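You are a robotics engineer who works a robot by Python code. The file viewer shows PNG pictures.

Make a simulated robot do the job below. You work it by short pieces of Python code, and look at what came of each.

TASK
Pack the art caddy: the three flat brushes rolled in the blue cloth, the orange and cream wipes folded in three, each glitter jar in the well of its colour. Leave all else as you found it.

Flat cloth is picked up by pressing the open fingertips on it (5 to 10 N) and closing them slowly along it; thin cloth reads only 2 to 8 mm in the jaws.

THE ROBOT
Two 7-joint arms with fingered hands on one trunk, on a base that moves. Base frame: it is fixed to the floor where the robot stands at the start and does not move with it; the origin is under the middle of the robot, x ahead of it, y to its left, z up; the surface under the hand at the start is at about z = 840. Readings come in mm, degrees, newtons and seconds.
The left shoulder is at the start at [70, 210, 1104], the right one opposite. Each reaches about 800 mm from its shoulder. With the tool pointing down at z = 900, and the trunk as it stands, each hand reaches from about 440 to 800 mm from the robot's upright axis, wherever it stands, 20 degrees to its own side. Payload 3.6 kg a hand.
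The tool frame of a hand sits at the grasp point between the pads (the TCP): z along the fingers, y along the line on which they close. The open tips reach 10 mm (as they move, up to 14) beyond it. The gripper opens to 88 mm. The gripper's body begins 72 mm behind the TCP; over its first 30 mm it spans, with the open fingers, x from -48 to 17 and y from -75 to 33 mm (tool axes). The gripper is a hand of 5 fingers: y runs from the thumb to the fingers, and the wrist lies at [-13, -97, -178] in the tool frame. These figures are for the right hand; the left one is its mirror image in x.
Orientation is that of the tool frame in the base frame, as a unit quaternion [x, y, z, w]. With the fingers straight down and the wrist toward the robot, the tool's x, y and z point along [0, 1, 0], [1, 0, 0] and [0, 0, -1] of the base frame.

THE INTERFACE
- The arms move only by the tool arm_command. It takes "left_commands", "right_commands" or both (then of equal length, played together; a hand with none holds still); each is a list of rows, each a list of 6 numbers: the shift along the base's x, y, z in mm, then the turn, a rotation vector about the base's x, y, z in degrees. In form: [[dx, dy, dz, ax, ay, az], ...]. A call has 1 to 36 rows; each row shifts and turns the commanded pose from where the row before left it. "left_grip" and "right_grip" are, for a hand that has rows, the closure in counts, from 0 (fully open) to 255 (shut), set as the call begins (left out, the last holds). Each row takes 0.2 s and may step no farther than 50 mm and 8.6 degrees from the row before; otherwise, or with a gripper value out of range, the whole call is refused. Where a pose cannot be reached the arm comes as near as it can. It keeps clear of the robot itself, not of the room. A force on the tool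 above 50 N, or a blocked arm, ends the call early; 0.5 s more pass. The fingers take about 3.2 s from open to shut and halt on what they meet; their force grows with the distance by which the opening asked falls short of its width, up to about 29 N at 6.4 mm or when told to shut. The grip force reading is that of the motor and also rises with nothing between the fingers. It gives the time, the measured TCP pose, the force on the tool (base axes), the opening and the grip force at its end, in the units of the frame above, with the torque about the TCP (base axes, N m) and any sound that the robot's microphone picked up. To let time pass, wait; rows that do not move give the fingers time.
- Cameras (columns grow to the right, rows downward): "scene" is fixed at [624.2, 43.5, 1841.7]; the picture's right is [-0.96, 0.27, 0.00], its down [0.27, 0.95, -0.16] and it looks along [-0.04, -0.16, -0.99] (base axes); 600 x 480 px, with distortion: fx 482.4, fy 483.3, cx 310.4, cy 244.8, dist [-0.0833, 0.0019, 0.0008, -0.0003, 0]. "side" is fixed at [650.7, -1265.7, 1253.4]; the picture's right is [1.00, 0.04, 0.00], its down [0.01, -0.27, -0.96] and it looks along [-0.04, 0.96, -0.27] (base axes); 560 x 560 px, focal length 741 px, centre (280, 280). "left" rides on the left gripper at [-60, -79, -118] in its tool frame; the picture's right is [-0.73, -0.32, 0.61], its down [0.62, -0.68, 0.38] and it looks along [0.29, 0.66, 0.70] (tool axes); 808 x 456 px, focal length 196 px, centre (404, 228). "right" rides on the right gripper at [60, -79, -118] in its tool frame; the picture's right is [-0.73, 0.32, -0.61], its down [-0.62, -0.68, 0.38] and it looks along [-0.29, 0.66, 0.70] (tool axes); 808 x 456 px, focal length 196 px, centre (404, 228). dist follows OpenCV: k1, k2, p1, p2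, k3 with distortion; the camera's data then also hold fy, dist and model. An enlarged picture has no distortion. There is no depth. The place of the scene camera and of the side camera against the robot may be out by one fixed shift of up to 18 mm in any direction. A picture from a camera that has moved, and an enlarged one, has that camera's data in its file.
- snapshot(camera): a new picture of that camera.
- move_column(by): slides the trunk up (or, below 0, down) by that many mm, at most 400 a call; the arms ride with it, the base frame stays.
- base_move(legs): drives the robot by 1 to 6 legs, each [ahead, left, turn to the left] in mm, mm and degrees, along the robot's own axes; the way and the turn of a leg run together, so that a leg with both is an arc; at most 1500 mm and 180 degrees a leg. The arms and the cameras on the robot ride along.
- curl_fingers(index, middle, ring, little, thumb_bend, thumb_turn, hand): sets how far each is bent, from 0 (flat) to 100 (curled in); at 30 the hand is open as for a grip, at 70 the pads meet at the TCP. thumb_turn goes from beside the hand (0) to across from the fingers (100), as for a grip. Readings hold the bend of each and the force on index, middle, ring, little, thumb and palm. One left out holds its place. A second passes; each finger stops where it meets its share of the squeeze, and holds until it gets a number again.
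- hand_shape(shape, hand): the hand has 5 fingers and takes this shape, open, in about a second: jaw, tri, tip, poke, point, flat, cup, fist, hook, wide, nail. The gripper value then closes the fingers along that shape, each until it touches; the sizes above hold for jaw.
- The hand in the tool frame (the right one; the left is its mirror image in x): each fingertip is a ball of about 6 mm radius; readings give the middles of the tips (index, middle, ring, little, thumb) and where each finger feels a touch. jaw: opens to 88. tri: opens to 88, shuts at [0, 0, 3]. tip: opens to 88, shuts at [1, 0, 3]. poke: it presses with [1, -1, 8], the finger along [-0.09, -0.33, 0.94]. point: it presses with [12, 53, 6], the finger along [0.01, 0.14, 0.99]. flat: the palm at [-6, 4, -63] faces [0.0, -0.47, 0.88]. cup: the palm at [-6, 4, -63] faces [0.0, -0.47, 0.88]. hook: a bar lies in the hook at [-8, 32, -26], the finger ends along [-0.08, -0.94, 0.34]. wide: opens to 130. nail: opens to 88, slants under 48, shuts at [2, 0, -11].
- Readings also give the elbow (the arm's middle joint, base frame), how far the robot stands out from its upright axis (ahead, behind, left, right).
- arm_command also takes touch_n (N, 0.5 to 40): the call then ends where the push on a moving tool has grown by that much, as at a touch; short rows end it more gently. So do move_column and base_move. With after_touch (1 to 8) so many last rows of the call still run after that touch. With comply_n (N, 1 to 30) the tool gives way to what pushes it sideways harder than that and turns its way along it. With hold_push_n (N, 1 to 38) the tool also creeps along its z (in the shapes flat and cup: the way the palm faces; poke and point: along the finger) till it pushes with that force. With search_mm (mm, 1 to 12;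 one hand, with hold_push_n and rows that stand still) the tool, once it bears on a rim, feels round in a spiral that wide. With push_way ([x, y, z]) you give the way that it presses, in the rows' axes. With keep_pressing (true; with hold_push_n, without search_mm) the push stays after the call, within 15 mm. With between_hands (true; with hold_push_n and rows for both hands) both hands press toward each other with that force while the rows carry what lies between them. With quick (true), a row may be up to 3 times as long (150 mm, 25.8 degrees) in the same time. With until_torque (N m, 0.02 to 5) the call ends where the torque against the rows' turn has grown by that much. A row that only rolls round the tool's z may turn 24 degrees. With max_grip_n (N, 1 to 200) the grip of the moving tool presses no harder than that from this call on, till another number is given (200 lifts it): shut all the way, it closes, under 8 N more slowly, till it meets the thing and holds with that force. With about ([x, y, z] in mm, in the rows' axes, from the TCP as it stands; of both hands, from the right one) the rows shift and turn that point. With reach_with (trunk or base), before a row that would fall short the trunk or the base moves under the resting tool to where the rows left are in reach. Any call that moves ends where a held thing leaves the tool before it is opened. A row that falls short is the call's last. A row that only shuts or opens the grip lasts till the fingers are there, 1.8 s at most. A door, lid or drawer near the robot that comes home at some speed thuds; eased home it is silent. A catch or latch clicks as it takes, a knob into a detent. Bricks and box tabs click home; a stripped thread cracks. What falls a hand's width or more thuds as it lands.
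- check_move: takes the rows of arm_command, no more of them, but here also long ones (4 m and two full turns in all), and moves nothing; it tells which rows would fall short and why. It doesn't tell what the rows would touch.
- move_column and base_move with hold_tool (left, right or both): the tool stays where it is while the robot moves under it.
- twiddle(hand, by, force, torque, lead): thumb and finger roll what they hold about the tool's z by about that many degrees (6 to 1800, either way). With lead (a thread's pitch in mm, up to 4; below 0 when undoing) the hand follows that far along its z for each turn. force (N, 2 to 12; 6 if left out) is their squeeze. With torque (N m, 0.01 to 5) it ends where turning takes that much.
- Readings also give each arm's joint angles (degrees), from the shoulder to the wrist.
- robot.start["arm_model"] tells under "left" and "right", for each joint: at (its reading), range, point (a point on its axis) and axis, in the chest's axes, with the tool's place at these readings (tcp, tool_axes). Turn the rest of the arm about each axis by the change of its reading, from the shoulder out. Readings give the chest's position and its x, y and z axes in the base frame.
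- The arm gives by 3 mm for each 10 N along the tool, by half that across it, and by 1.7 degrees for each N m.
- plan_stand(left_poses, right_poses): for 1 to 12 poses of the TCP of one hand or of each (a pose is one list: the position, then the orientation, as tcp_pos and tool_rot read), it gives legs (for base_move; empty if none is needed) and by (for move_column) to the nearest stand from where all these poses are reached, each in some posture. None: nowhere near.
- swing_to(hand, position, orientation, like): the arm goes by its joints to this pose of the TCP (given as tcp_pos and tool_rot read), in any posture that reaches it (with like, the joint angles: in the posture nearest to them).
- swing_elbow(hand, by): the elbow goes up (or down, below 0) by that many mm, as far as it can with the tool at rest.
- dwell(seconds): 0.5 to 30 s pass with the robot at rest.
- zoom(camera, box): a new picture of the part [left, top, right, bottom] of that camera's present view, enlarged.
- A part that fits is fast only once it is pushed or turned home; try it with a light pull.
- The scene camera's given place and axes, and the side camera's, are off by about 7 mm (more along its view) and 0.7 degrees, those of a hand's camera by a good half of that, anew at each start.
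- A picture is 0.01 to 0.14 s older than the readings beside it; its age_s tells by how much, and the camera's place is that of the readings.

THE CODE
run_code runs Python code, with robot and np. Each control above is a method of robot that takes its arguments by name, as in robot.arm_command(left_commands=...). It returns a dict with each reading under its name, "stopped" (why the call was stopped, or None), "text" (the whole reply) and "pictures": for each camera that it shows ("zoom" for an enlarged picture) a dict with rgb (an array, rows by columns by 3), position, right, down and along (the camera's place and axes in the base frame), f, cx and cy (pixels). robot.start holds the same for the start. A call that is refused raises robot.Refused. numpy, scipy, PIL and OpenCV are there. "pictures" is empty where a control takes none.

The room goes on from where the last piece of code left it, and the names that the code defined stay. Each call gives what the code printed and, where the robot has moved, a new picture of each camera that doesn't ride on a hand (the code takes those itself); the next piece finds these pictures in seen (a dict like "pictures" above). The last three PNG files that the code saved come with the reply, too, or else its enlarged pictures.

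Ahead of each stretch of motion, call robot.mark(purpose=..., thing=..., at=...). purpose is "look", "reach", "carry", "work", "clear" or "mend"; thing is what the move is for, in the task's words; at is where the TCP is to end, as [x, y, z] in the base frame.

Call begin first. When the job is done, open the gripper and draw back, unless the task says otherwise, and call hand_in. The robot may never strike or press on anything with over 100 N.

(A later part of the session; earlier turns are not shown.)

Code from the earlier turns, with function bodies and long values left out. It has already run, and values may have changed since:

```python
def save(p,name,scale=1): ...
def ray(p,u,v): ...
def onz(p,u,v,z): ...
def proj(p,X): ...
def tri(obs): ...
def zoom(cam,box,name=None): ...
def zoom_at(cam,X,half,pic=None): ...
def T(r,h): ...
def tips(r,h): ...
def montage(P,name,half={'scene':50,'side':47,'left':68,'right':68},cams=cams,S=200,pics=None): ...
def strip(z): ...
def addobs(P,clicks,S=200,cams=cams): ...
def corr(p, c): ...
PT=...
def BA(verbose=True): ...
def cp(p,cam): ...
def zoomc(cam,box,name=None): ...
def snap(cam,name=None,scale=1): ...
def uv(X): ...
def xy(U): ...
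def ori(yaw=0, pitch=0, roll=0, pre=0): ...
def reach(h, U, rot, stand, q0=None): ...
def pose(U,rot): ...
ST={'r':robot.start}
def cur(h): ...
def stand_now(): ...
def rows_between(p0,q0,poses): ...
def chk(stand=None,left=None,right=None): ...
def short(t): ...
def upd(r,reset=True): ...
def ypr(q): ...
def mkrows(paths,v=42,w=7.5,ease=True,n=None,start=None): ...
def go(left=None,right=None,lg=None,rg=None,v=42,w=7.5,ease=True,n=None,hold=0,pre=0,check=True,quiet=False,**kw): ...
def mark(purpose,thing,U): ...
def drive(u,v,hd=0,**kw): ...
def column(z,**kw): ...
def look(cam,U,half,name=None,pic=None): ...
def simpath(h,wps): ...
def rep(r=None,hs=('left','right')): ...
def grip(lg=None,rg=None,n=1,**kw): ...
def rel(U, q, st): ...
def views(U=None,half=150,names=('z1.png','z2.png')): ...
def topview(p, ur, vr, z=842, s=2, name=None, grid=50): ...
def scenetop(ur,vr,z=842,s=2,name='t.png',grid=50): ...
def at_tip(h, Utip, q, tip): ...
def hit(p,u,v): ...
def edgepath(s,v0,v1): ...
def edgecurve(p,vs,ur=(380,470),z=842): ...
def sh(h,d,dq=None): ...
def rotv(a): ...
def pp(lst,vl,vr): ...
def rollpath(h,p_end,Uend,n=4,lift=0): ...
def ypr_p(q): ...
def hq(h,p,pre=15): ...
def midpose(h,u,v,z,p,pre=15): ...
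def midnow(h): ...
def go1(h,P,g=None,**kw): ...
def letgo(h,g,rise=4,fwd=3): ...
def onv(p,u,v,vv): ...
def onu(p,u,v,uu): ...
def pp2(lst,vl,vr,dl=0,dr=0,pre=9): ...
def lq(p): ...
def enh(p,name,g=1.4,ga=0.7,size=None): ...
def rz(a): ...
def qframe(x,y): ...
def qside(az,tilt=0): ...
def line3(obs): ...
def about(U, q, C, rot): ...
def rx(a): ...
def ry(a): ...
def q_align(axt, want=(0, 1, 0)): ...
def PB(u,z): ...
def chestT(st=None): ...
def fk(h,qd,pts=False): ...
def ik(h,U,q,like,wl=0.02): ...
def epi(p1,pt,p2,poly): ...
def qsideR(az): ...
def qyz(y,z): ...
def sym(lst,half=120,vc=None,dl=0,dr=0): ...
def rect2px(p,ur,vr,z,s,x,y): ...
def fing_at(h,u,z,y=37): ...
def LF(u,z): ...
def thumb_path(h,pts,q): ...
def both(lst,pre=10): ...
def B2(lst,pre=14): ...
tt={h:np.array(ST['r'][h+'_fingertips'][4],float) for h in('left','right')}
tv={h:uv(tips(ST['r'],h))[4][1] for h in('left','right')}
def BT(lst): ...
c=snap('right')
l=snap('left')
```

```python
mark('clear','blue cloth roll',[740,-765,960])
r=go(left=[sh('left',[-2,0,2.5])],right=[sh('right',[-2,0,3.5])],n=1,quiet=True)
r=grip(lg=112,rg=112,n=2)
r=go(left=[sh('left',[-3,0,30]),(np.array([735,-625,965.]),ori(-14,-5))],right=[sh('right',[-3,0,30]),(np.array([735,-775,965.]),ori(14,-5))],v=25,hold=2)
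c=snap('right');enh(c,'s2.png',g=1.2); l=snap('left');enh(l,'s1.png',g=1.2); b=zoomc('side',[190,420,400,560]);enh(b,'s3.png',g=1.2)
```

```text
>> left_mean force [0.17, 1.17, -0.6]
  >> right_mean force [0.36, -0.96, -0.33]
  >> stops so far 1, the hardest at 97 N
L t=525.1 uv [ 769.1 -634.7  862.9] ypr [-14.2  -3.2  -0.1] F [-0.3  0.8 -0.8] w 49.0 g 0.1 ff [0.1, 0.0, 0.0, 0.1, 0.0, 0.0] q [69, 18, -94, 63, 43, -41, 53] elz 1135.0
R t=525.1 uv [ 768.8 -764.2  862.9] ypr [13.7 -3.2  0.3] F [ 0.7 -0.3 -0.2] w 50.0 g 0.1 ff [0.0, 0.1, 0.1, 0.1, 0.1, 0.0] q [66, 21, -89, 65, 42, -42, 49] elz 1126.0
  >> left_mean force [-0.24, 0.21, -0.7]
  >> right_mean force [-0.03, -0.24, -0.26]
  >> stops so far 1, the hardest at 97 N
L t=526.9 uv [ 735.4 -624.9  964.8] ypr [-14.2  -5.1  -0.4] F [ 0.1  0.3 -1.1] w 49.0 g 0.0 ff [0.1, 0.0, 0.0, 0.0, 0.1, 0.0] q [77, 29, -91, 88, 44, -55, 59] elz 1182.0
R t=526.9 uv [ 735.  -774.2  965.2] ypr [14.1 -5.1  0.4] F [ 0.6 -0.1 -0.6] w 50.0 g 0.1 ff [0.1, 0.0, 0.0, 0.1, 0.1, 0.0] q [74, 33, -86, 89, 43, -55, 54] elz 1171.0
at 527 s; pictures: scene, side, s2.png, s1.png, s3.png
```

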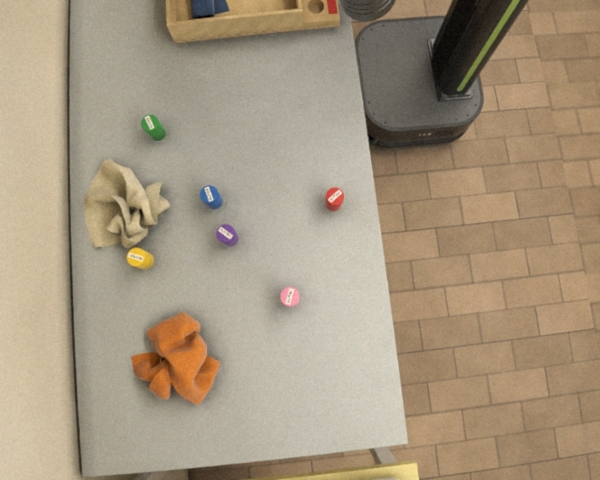

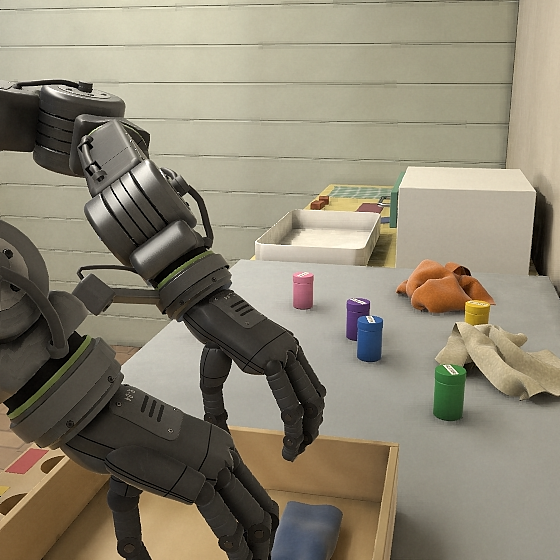

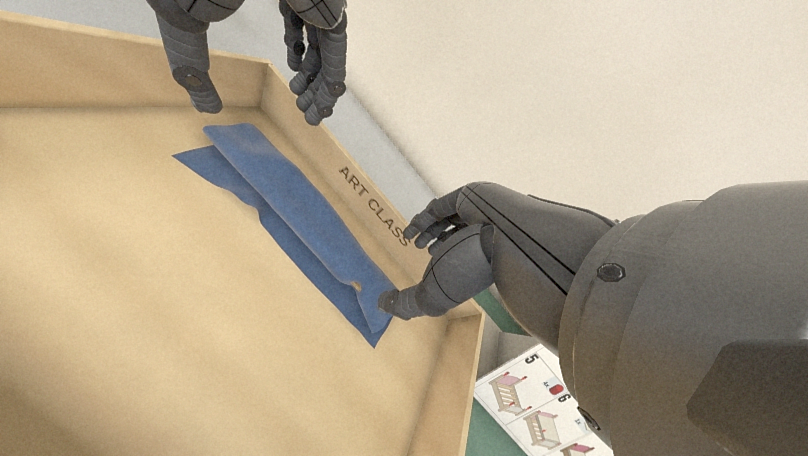

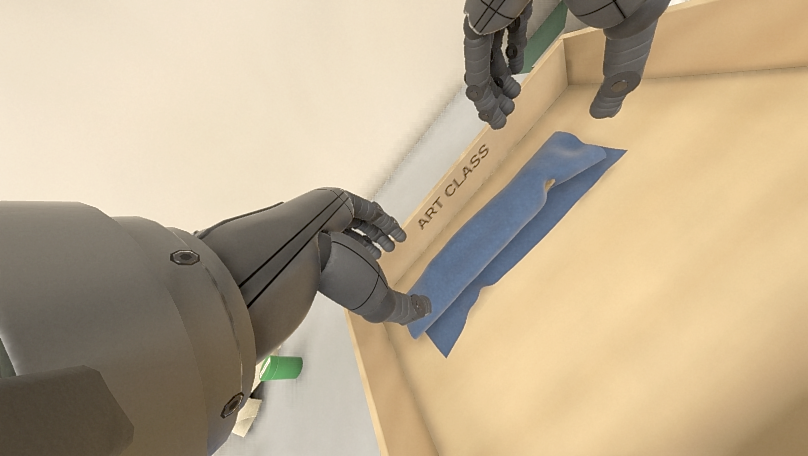

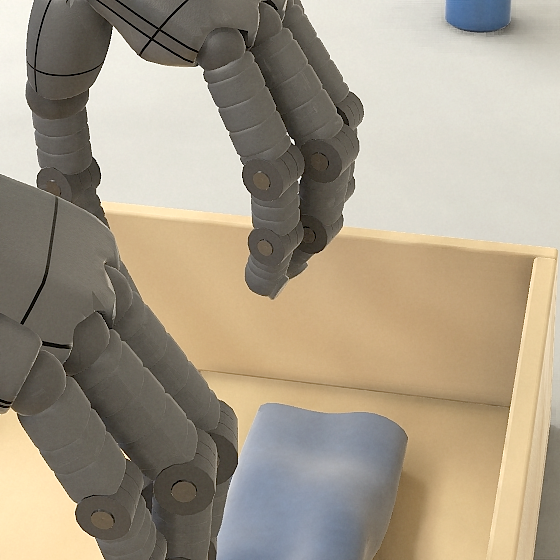

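```python
c2=zoomc('right',[315,250,405,330]);enh(c2,'s2.png',g=1.2); l2=zoomc('left',[505,140,615,225]);enh(l2,'s1.png',g=1.2)
topview(l,(620,860),(-900,-500),858,2.4,'s3.png');
```

```text
at 527 s; pictures: s2.png, s1.png, s3.png
```

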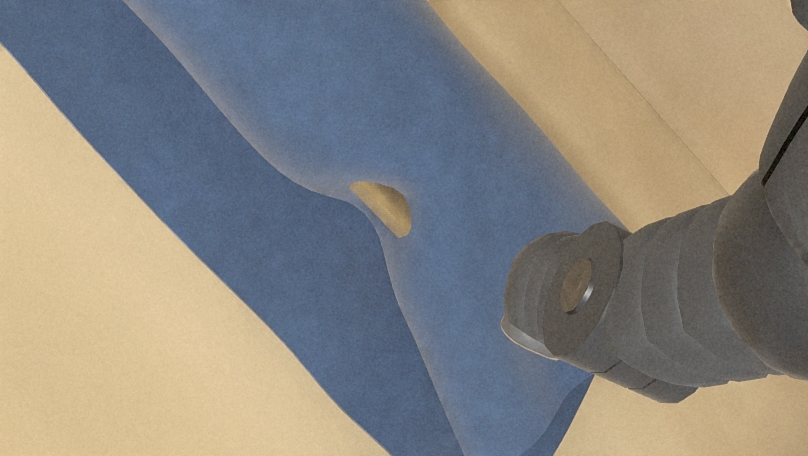

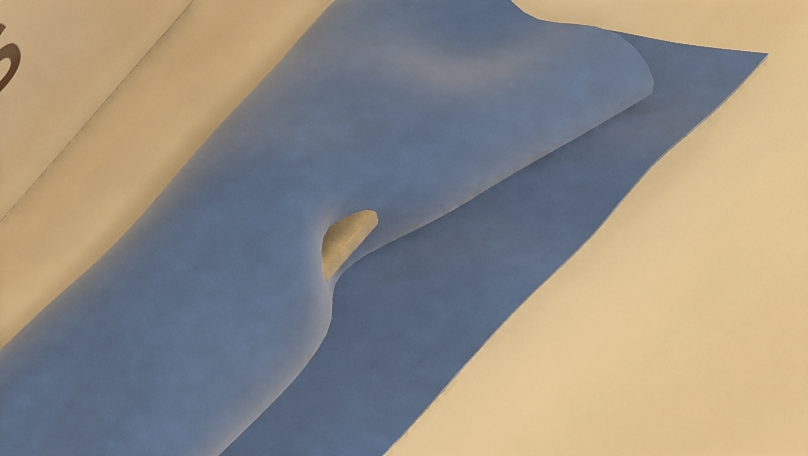

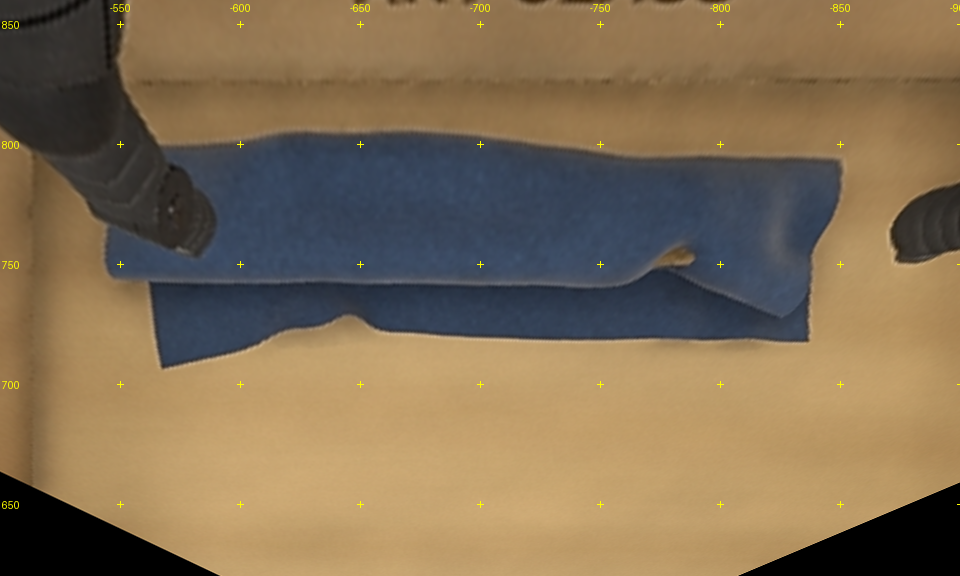

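```python
X,e=tri([(c2,385,207),(l2,348,240)]);print('snag',uv(X),e)
X,e=tri([(c,372,336),(l2,652,92)]);print('tube corner',uv(X),e)
mark('mend','blue cloth roll: free the snagged bristle tip',[739,-820,861])
Lp=[(np.array([760,-675,915.]),ori(-16,0)),(np.array([762,-680,886.]),ori(-16,0))]
Rp=[(np.array([738,-815,915.]),ori(14,0)),(np.array([738,-820,886.]),ori(14,0))]
r=go(left=Lp,right=Rp,lg=215,rg=165,v=20,hold=2)
r=go(left=[sh('left',[0,0,-16])],v=3,ease=False,touch_n=3)
c=look('right',[745,-800,860],110);enh(c,'s2.png',g=1.2); l=look('left',[745,-800,860],110);enh(l,'s1.png',g=1.2)
```

```text
snag [ 745.4 -774.6  869.9] [0.3711212257660965, 0.3711212257663431]
tube corner [ 729.2 -830.1  851.6] [0.7504218322338716, 0.7504218322337382]
  >> left_mean force [0.18, -0.05, 0.31]
  >> right_mean force [0.21, -0.07, 0.23]
  >> stops so far 1, the hardest at 97 N
L t=529.4 uv [ 762.5 -679.9  886.3] ypr [-16.   -0.1  -0.2] F [0.2 0.1 0.2] w 12.2 g 0.1 ff [0.0, 0.1, 0.0, 0.0, 0.0, 0.0] q [71, 12, -92, 60, 48, -47, 49] elz 1144.9
R t=529.4 uv [ 738.5 -820.5  886.1] ypr [14.  -0.1  0.2] F [ 0.2 -0.3  0.2] w 30.9 g 0.1 ff [0.1, 0.1, 0.0, 0.1, 0.1, 0.0] q [68, 34, -89, 79, 47, -46, 46] elz 1147.0
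STOPPED: stopped in row 6 (left hand): the force on the tool changed by as much as was asked; the commanded pose now lies on the row's line, as far along as the tool got
  >> stops so far 1, the hardest at 97 N
L t=531.5 uv [ 762.9 -679.   872.3] ypr [-16.   -0.1  -0.2] F [-0.5  0.   0.9] w 13.6 g 0.1 ff [0.0, 0.0, 0.0, 0.0, 0.0, 0.0] q [69, 11, -92, 58, 48, -45, 48] elz 1137.0
at 532 s; pictures: scene, side, s2.png, s1.png
```

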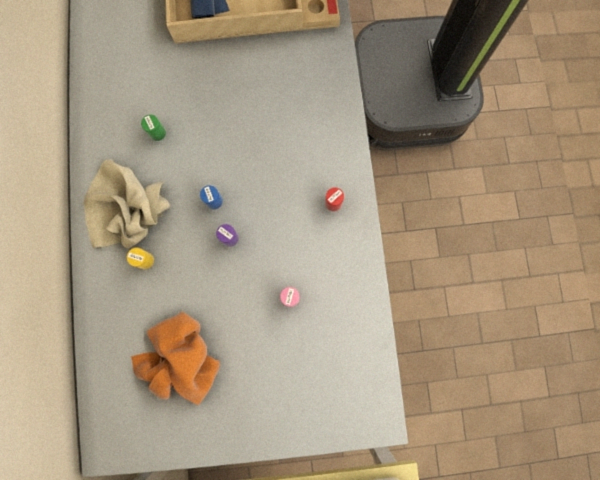

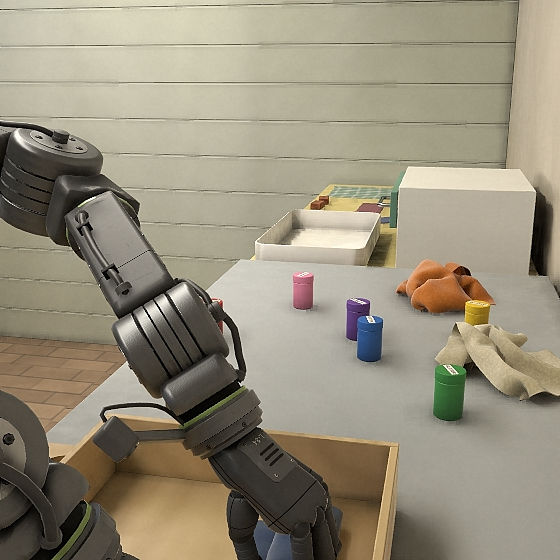

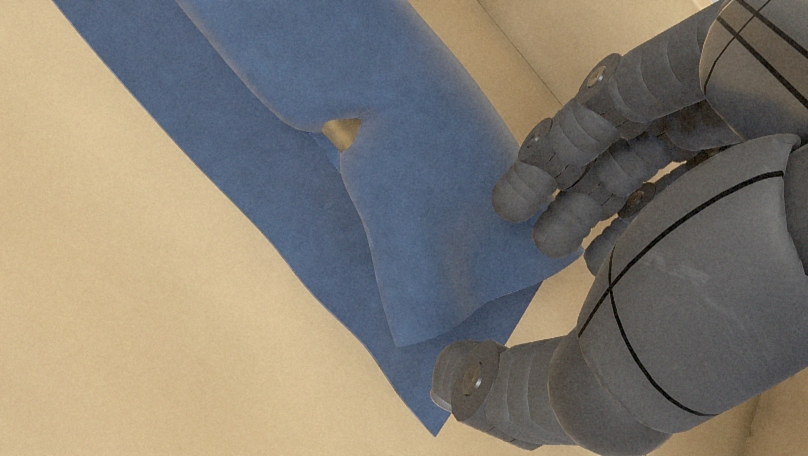

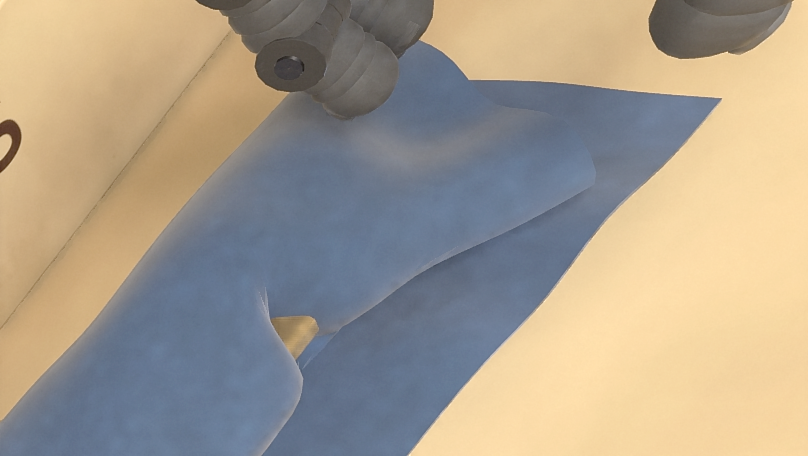

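```python
for n,obs in dict(corner=[(c,396,346),(l,594,185)],tip=[(c,352,135),(l,312,324)],stub=[(c,436,436),(l,721,98)]).items():
    X,e=tri(obs);print(n,uv(X),np.round(e,1))
r=go(right=[(np.array([739,-813,872.]),ori(14,0)),(np.array([739,-813,861.]),ori(14,0))],v=7,touch_n=5)
r=grip(rg=255,n=7,max_grip_n=6)
c=look('right',[745,-800,860],110);enh(c,'s2.png',g=1.2); l=look('left',[745,-800,860],110);enh(l,'s1.png',g=1.2)
```

```text
corner [ 725.1 -817.9  856.1] [0.1 0.1]
tip [ 745.9 -774.6  865.5] [1.1 1.1]
stub [ 719.8 -839.8  852.5] [0. 0.]
  >> stops so far 1, the hardest at 97 N
R t=533.5 uv [ 739.5 -813.7  862.2] ypr [14.  -0.2  0.2] F [-0.6 -0.1  2. ] w 30.3 g 0.1 ff [0.0, 0.0, 0.1, 0.0, 0.0, 0.1] q [66, 31, -90, 75, 45, -44, 47] elz 1133.0
  >> left_mean force [-0.45, 0.03, 0.54]
  >> right_mean force [0.23, 0.08, 1.14]
  >> stops so far 1, the hardest at 97 N
R t=536.6 uv [ 739.7 -813.6  861.9] ypr [14.  -0.1  0.2] F [0.5 0.2 1.3] w 0.0 g 5.7 ff [0.1, 0.1, 0.0, 0.1, 0.0, 0.0] q [66, 31, -90, 75, 46, -44, 47] elz 1133.0
at 537 s; pictures: scene, side, s2.png, s1.png
```

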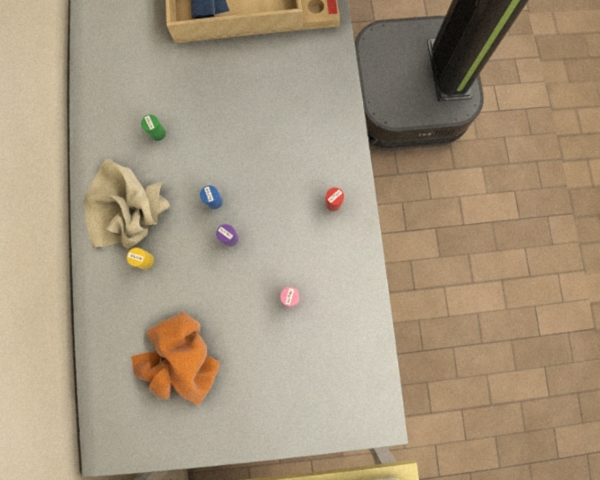

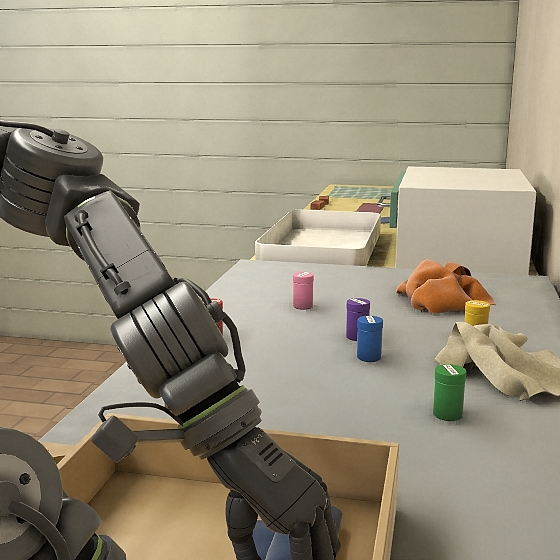

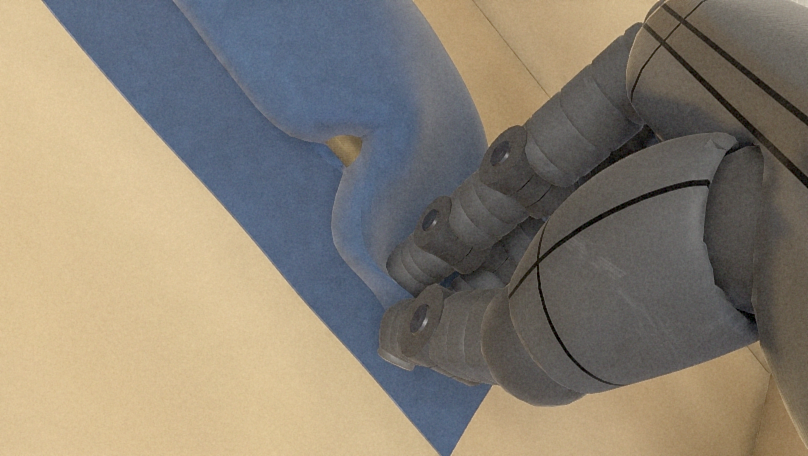

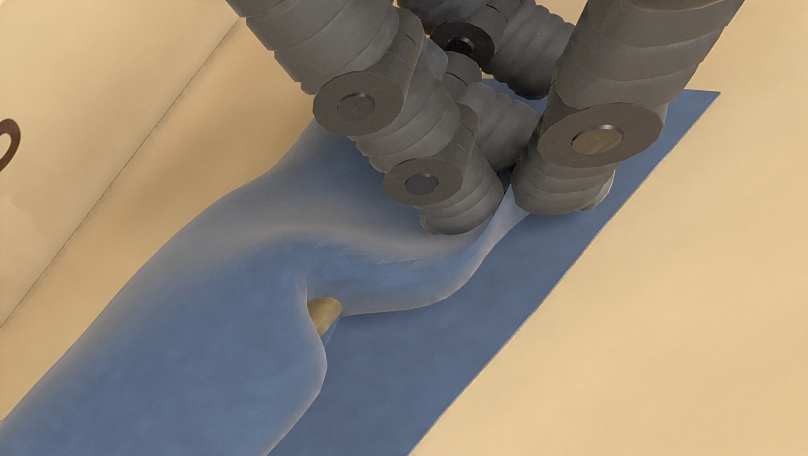

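```python
r=go(left=[sh('left',[0,0,-1.2])],n=1,quiet=True)
r=go(right=[sh('right',[-11,-11,5])],rg=255,max_grip_n=11,v=4,pre=1,hold=2);rep()
c=look('right',[745,-790,860],110);enh(c,'s2.png',g=1.2); l=look('left',[745,-790,860],110);enh(l,'s1.png',g=1.2)
```

```text
>> left_mean force [-0.6, -0.19, 3.13]
  >> right_mean force [0.88, 0.32, -0.22]
  >> stops so far 1, the hardest at 97 N
R t=539.6 uv [ 728.4 -824.2  866.1] ypr [14.  -0.1  0.2] F [ 0.8  0.3 -0.3] w 0.0 g 11.2 ff [0.0, 0.1, 0.0, 0.1, 0.0, 0.0] q [66, 34, -89, 79, 44, -45, 48] elz 1136.0
L t=539.6 uv [ 762.8 -679.1  871.9] ypr [-16.   -0.1  -0.2] F [-0.3 -0.5  2.7] w 13.3 g 0.1 ff [0.0, 0.0, 0.1, 0.0, 0.0, 0.1] q [69, 11, -92, 58, 48, -45, 48] elz 1137.0
R t=539.6 uv [ 728.4 -824.2  866.1] ypr [14.  -0.1  0.2] F [ 0.8  0.3 -0.3] w 0.0 g 11.2 ff [0.0, 0.1, 0.0, 0.1, 0.0, 0.0] q [66, 34, -89, 79, 44, -45, 48] elz 1136.0
at 540 s; pictures: scene, side, s2.png, s1.png
```

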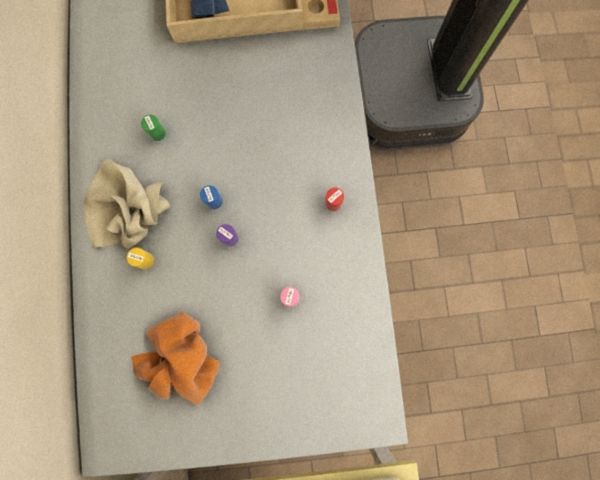

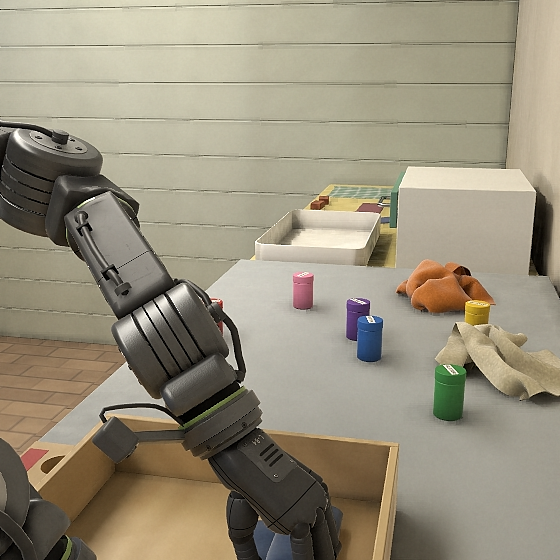

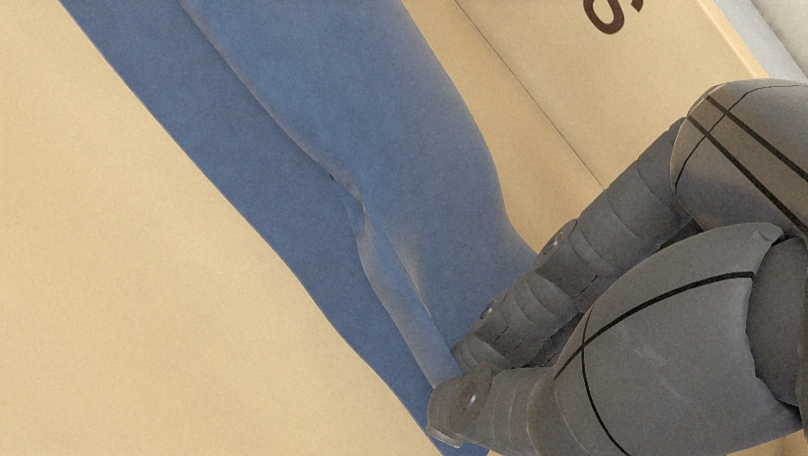

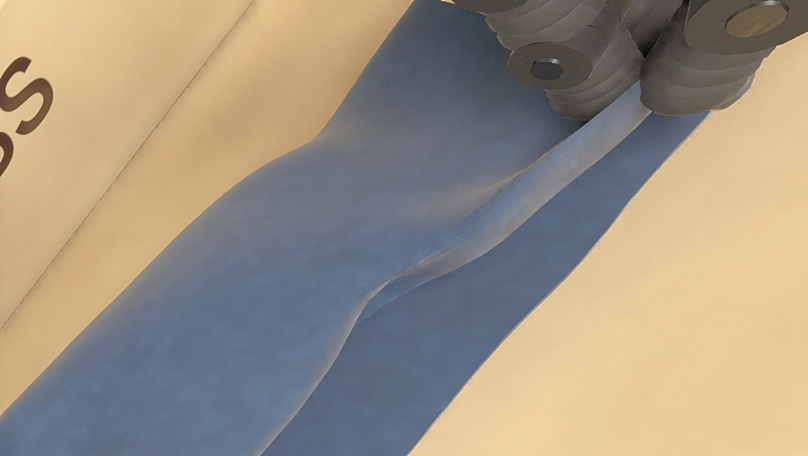

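```python
r=go(right=[sh('right',[-2,-3,0]),(np.array([741,-823,865.]),ori(14,0))],v=6,quiet=True)
mark('clear','blue cloth roll',[720,-800,975])
r=grip(rg=200,n=1)
r=go(left=[sh('left',[0,0,25]),(np.array([720,-640,980.]),ori(-14,-8))],right=[sh('right',[0,0,28]),(np.array([720,-800,980.]),ori(14,-8))],v=26,hold=3)
c=look('right',[765,-740,860],150);enh(c,'s2.png',g=1.2); l=look('left',[765,-720,860],170);enh(l,'s1.png',g=1.2); l0=snap('left'); topview(l0,(620,860),(-900,-500),858,2.4,'s3.png');
```

```text
>> left_mean force [-0.17, -0.29, 2.8]
  >> right_mean force [-0.09, -0.28, -0.13]
  >> stops so far 1, the hardest at 97 N
R t=542.6 uv [ 741.4 -823.3  865.8] ypr [14.  -0.1  0.2] F [-0.4 -0.2  0. ] w 19.4 g 0.0 ff [0.1, 0.0, 0.1, 0.0, 0.1, 0.0] q [66, 32, -89, 75, 47, -44, 45] elz 1135.0
  >> left_mean force [-0.42, 0.18, -0.41]
  >> right_mean force [0.09, -0.29, -0.4]
  >> stops so far 1, the hardest at 97 N
L t=544.6 uv [ 719.2 -640.   979.6] ypr [-13.9  -7.9   0.1] F [-0.1 -0.3 -0.7] w 14.3 g 0.0 ff [0.0, 0.1, 0.1, 0.0, 0.0, 0.1] q [76, 30, -89, 94, 37, -60, 64] elz 1178.0
R t=544.6 uv [ 720.8 -800.3  980.3] ypr [13.9 -8.1  0.2] F [ 0.4 -0.3 -0.8] w 19.4 g 0.0 ff [0.0, 0.1, 0.0, 0.0, 0.0, 0.1] q [73, 40, -85, 97, 40, -55, 56] elz 1175.0
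at 545 s; pictures: scene, side, s2.png, s1.png, s3.png
```

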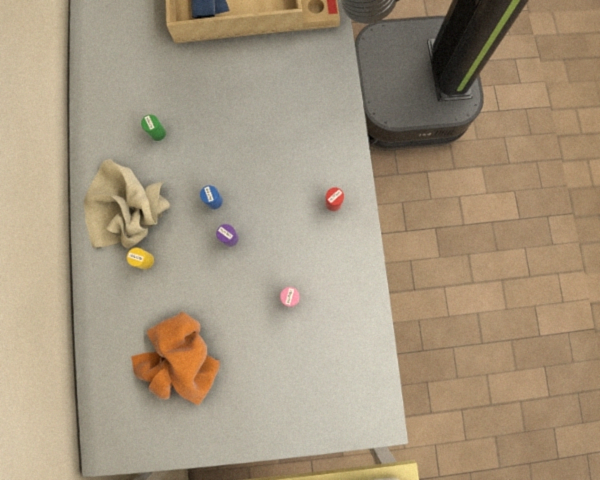

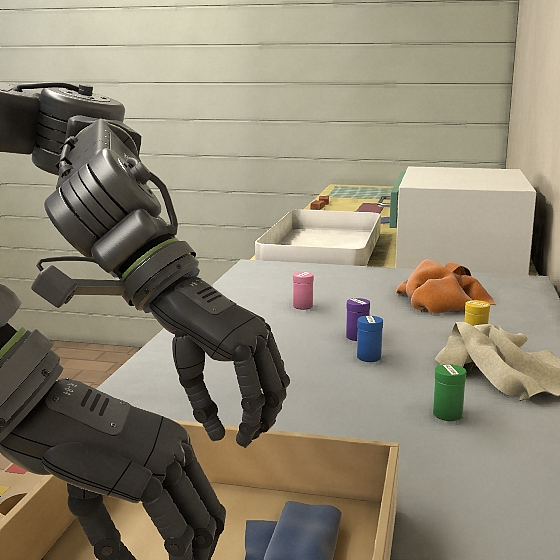

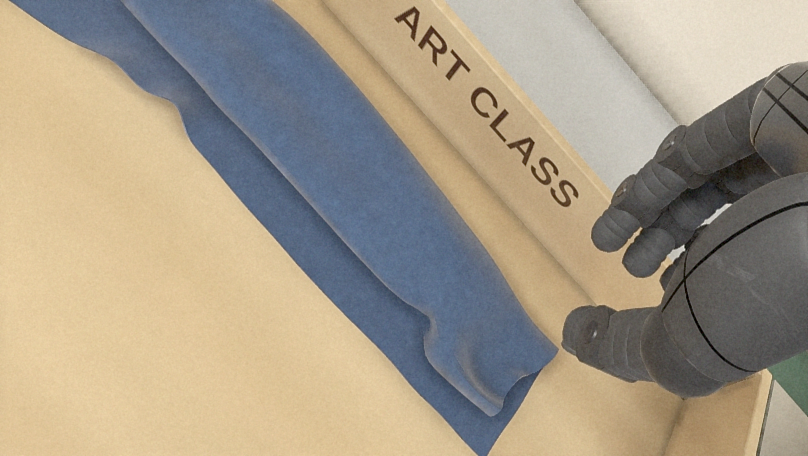

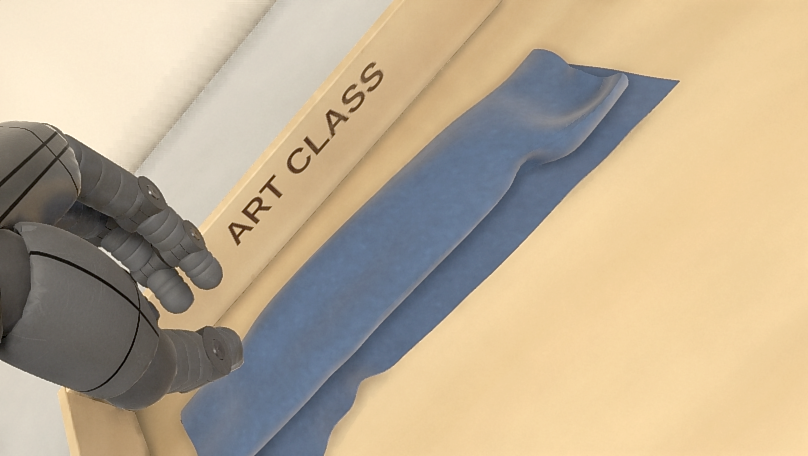

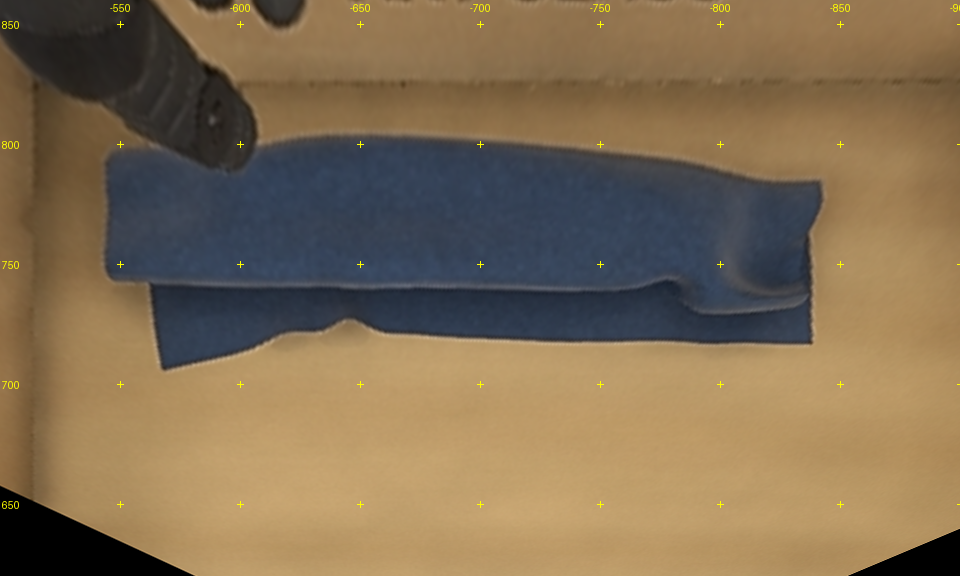

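```python
tc=scenetop((860,1100),(-270,10),855,3.2,'s1.png'); to=scenetop((770,1030),(60,340),860,3.2,'s2.png'); bs=zoomc('side',[385,245,560,420]);enh(bs,'s3.png',g=1.0,size=(900,900))
```

```text
Traceback (most recent call last):
  File "code193", line 1, in <module>
    tc=scenetop((860,1100),(-270,10),855,3.2,'s1.png'); to=scenetop((770,1030),(60,340),860,3.2,'s2.png'); bs=zoomc('side',[385,245,560,420]);enh(bs,'s3.png',g=1.0,size=(900,900))
                                                                                                                                              ~~~^^^^^^^^^^^^^^^^^^^^^^^^^^^^^^^^^^
  File "code85", line 5, in enh
    if size: I=I.resize((int(I.width*size),int(I.height*size)),Image.BICUBIC)
                         ~~~^^^^^^^^^^^^^^
TypeError: int() argument must be a string, a bytes-like object or a real number, not 'tuple'
at 545 s; pictures: s1.png, s2.png
```

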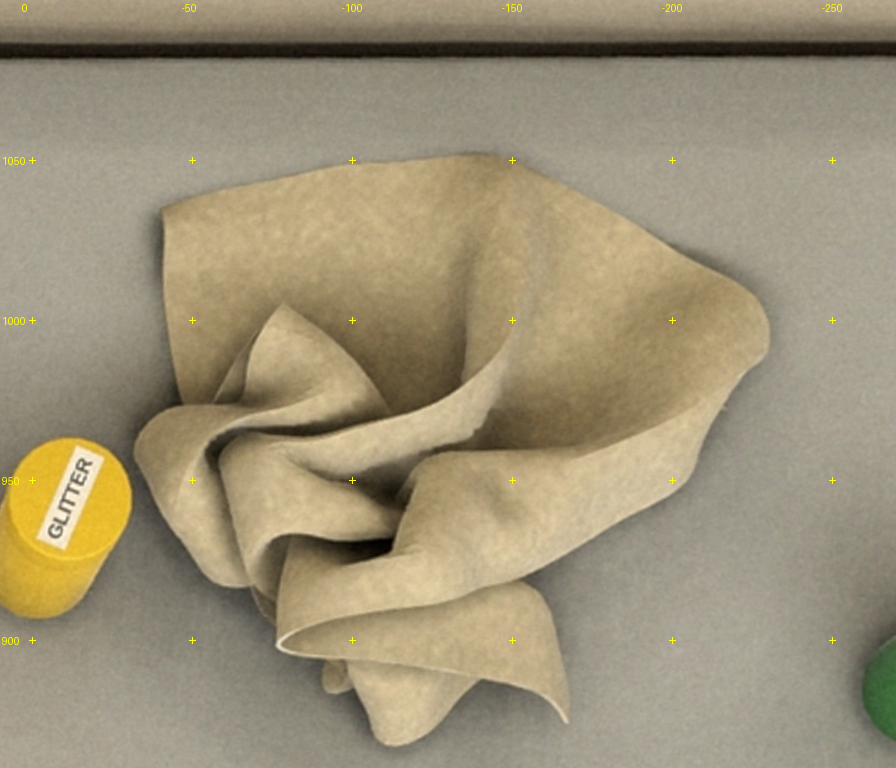

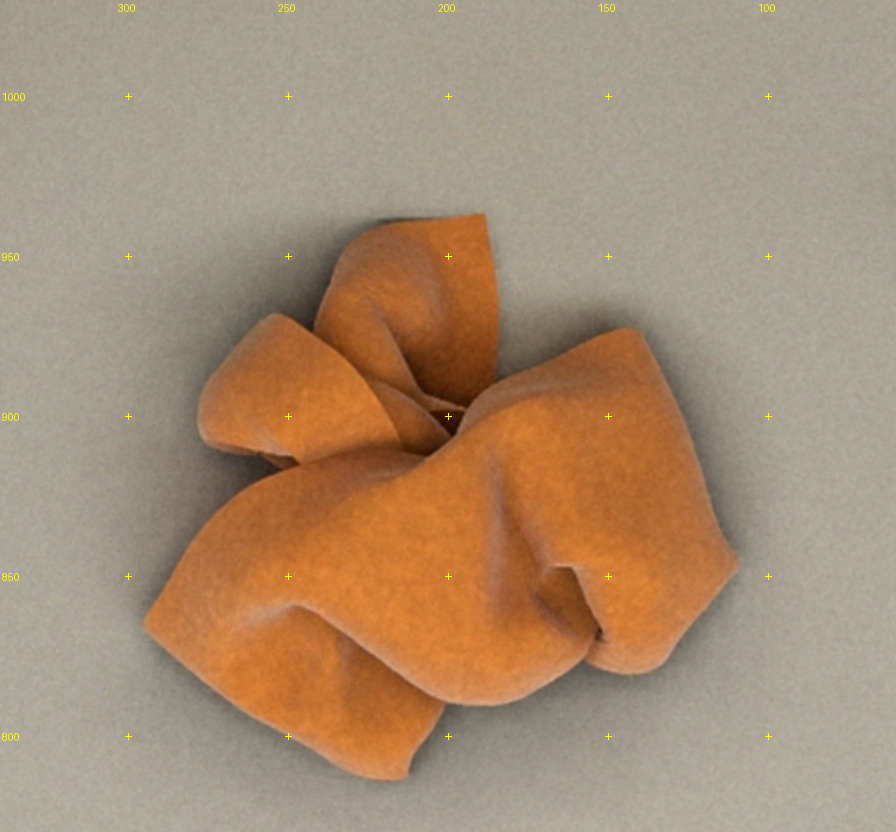

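```python
bo=zoomc('side',[390,240,490,330]);enh(bo,'s1.png',g=1.0,size=1.5); bc=zoomc('side',[425,300,560,415]);enh(bc,'s2.png',g=1.0,size=1.5)
print({k:np.round(uv(v),1).tolist() for k,v in PT.items()})
```

```text
{'green': [887.8, -281.4, 902.0], 'blue': [773.9, -115.4, 902.2], 'purple': [747.4, -32.0, 901.7], 'red': [523.8, -83.7, 901.9], 'pink': [633.9, 104.7, 901.9], 'yellow': [927.9, -3.2, 901.8], 'bNL': [470.0, -150.2, 842.5], 'bNR': [469.1, -420.2, 842.6], 'bFL': [770.4, -153.3, 842.4], 'bFR': [769.2, -423.7, 842.5], 'tNL': [431.9, 417.5, 840.1], 'tFL': [1086.9, 419.3, 840.3], 'Li': [598.6, 196.8, 1030.6], 'Lm': [597.1, 211.2, 1029.5], 'Lt': [499.7, 184.8, 1031.6], 'Ri': [541.3, -269.9, 1069.6], 'Rm': [543.6, -283.9, 1069.9], 'Rt': [443.7, -292.0, 1071.4]}
at 545 s; pictures: s1.png, s2.png
```

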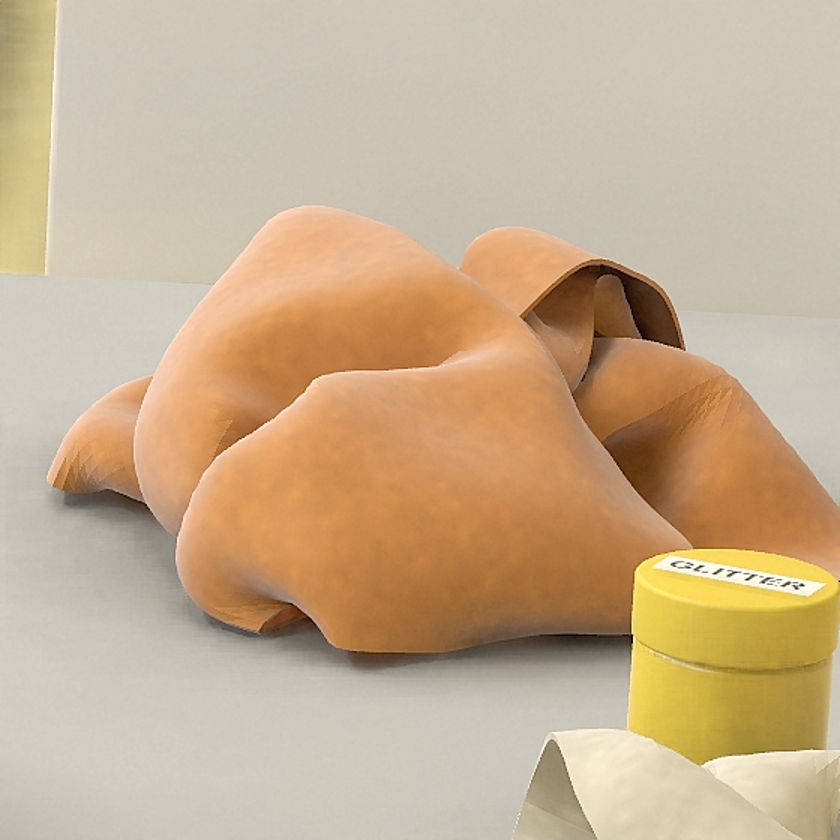

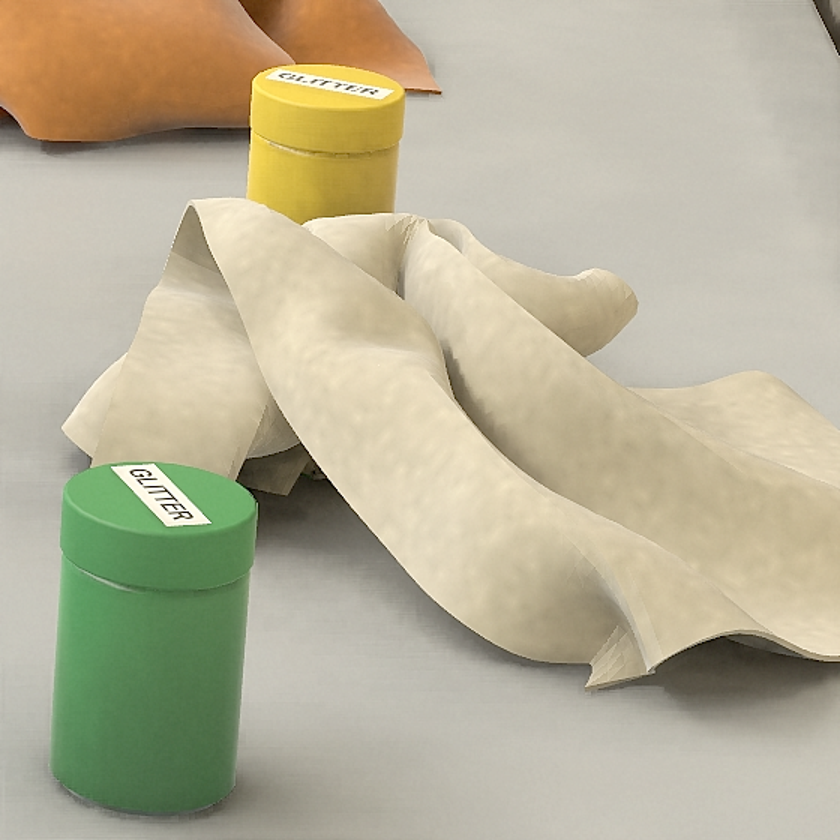

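```python
mark('reach','orange wipe',[850,190,960])
r=go(left=[(np.array([700,-560,1010.]),ori(-10,-15))],right=[(np.array([660,-830,1020.]),ori(14,-20))],lg=130,rg=170,v=35,quiet=True)
drive(190,30,0)
l=look('left',[870,200,870],170);enh(l,'s1.png',g=1.0); c=look('right',[870,200,870],110);enh(c,'s2.png',g=1.0); c2=look('right',[930,-120,870],170);enh(c2,'s3.png',g=1.0)
```

```text
stand [ 181.8   13.9    0.2 1245.9]
  >> stops so far 1, the hardest at 97 N
L t=550.1 uv [ 772.4  139.7 1010.5] ypr [ -9.8 -14.9   0.2] F [ 0.   0.9 -0.8] w 41.1 g 0.1 ff [0.0, 0.0, 0.0, 0.0, 0.1, 0.0] q [76, 46, -88, 110, 30, -59, 70] elz 1189.0
R t=550.1 uv [ 734.9 -131.2 1020.7] ypr [ 14.2 -20.1   0.1] F [ 0.2 -0.1 -0.8] w 28.6 g 0.1 ff [0.1, 0.0, 0.0, 0.0, 0.0, 0.0] q [68, 55, -82, 121, 23, -57, 68] elz 1174.0
at 550 s; pictures: scene, side, s1.png, s2.png, s3.png
```

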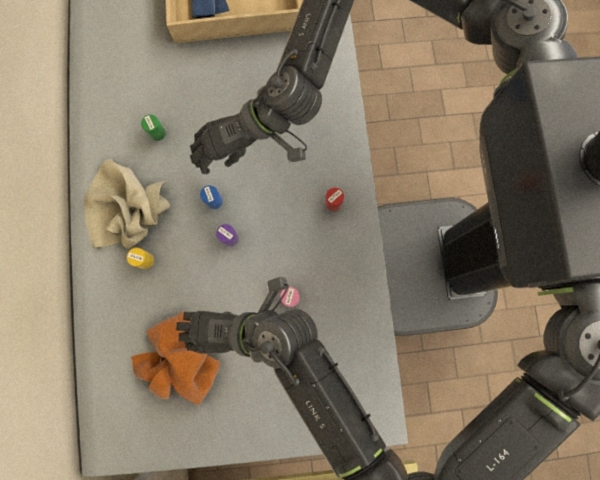

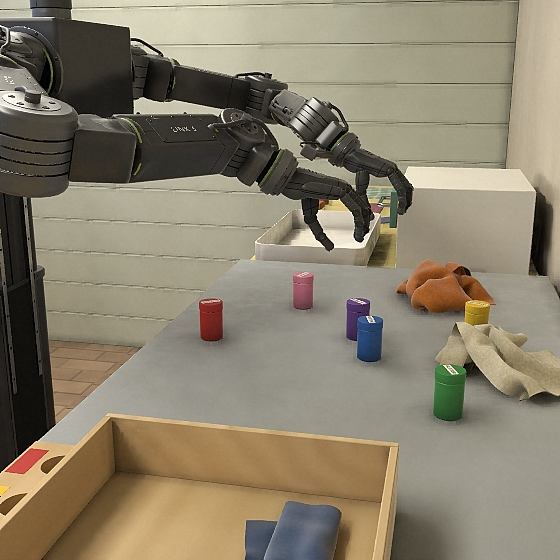

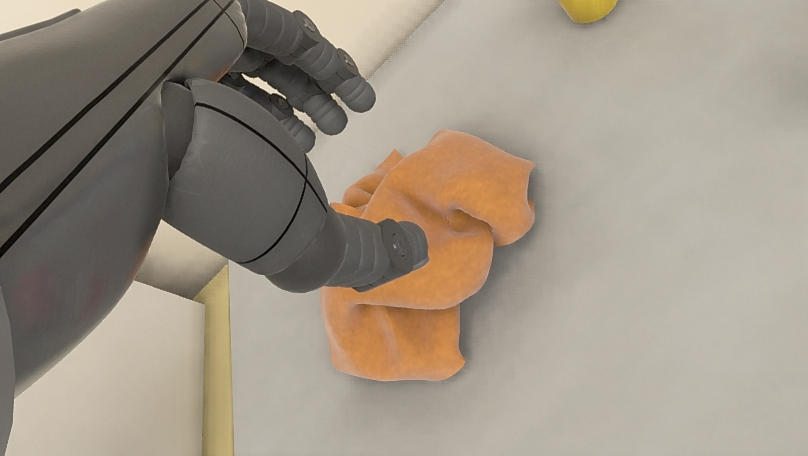

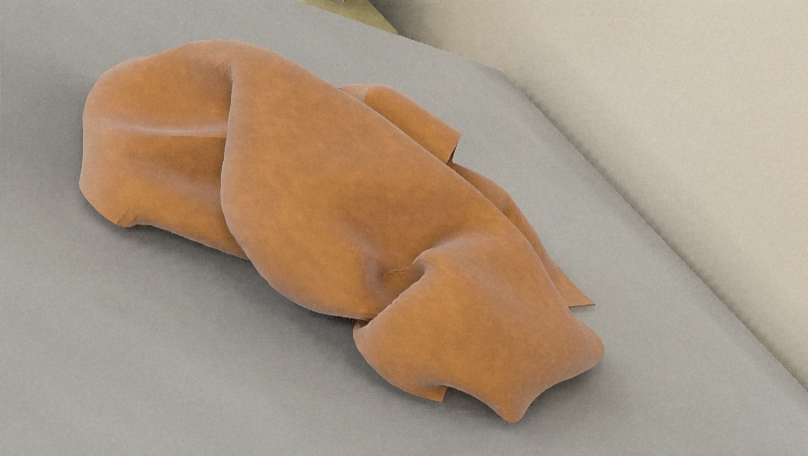

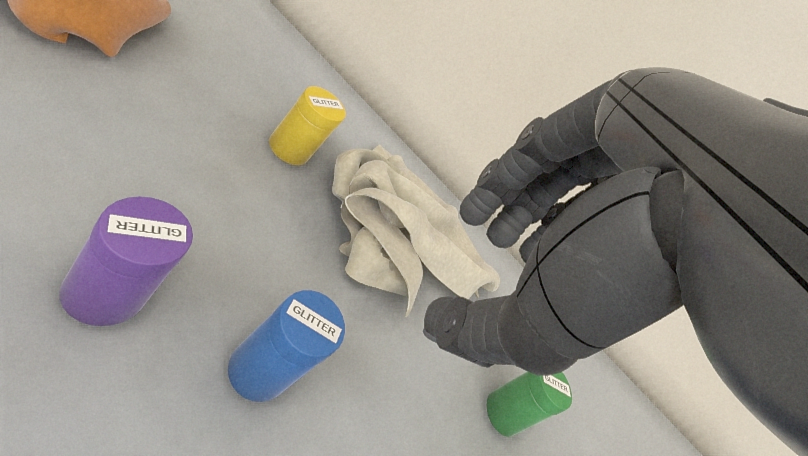

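```python
import inspect
rep()
print(stand_now())
scenetop((720,1090),(-300,380),z=860,s=1.6,name='a.png')
look('side',[880,100,880],110,'b.png')
p=snap('left'); enh(p,'c.png',1.2,0.8,1.5)
```

```text
L t=550.1 uv [ 772.4  139.7 1010.5] ypr [ -9.8 -14.9   0.2] F [ 0.   0.9 -0.8] w 41.1 g 0.1 ff [0.0, 0.0, 0.0, 0.0, 0.1, 0.0] q [76, 46, -88, 110, 30, -59, 70] elz 1189.0
R t=550.1 uv [ 734.9 -131.2 1020.7] ypr [ 14.2 -20.1   0.1] F [ 0.2 -0.1 -0.8] w 28.6 g 0.1 ff [0.1, 0.0, 0.0, 0.0, 0.0, 0.0] q [68, 55, -82, 121, 23, -57, 68] elz 1174.0
[ 181.8   13.9    0.2 1245.9]
at 550 s; pictures: a.png, b.png, c.png
```

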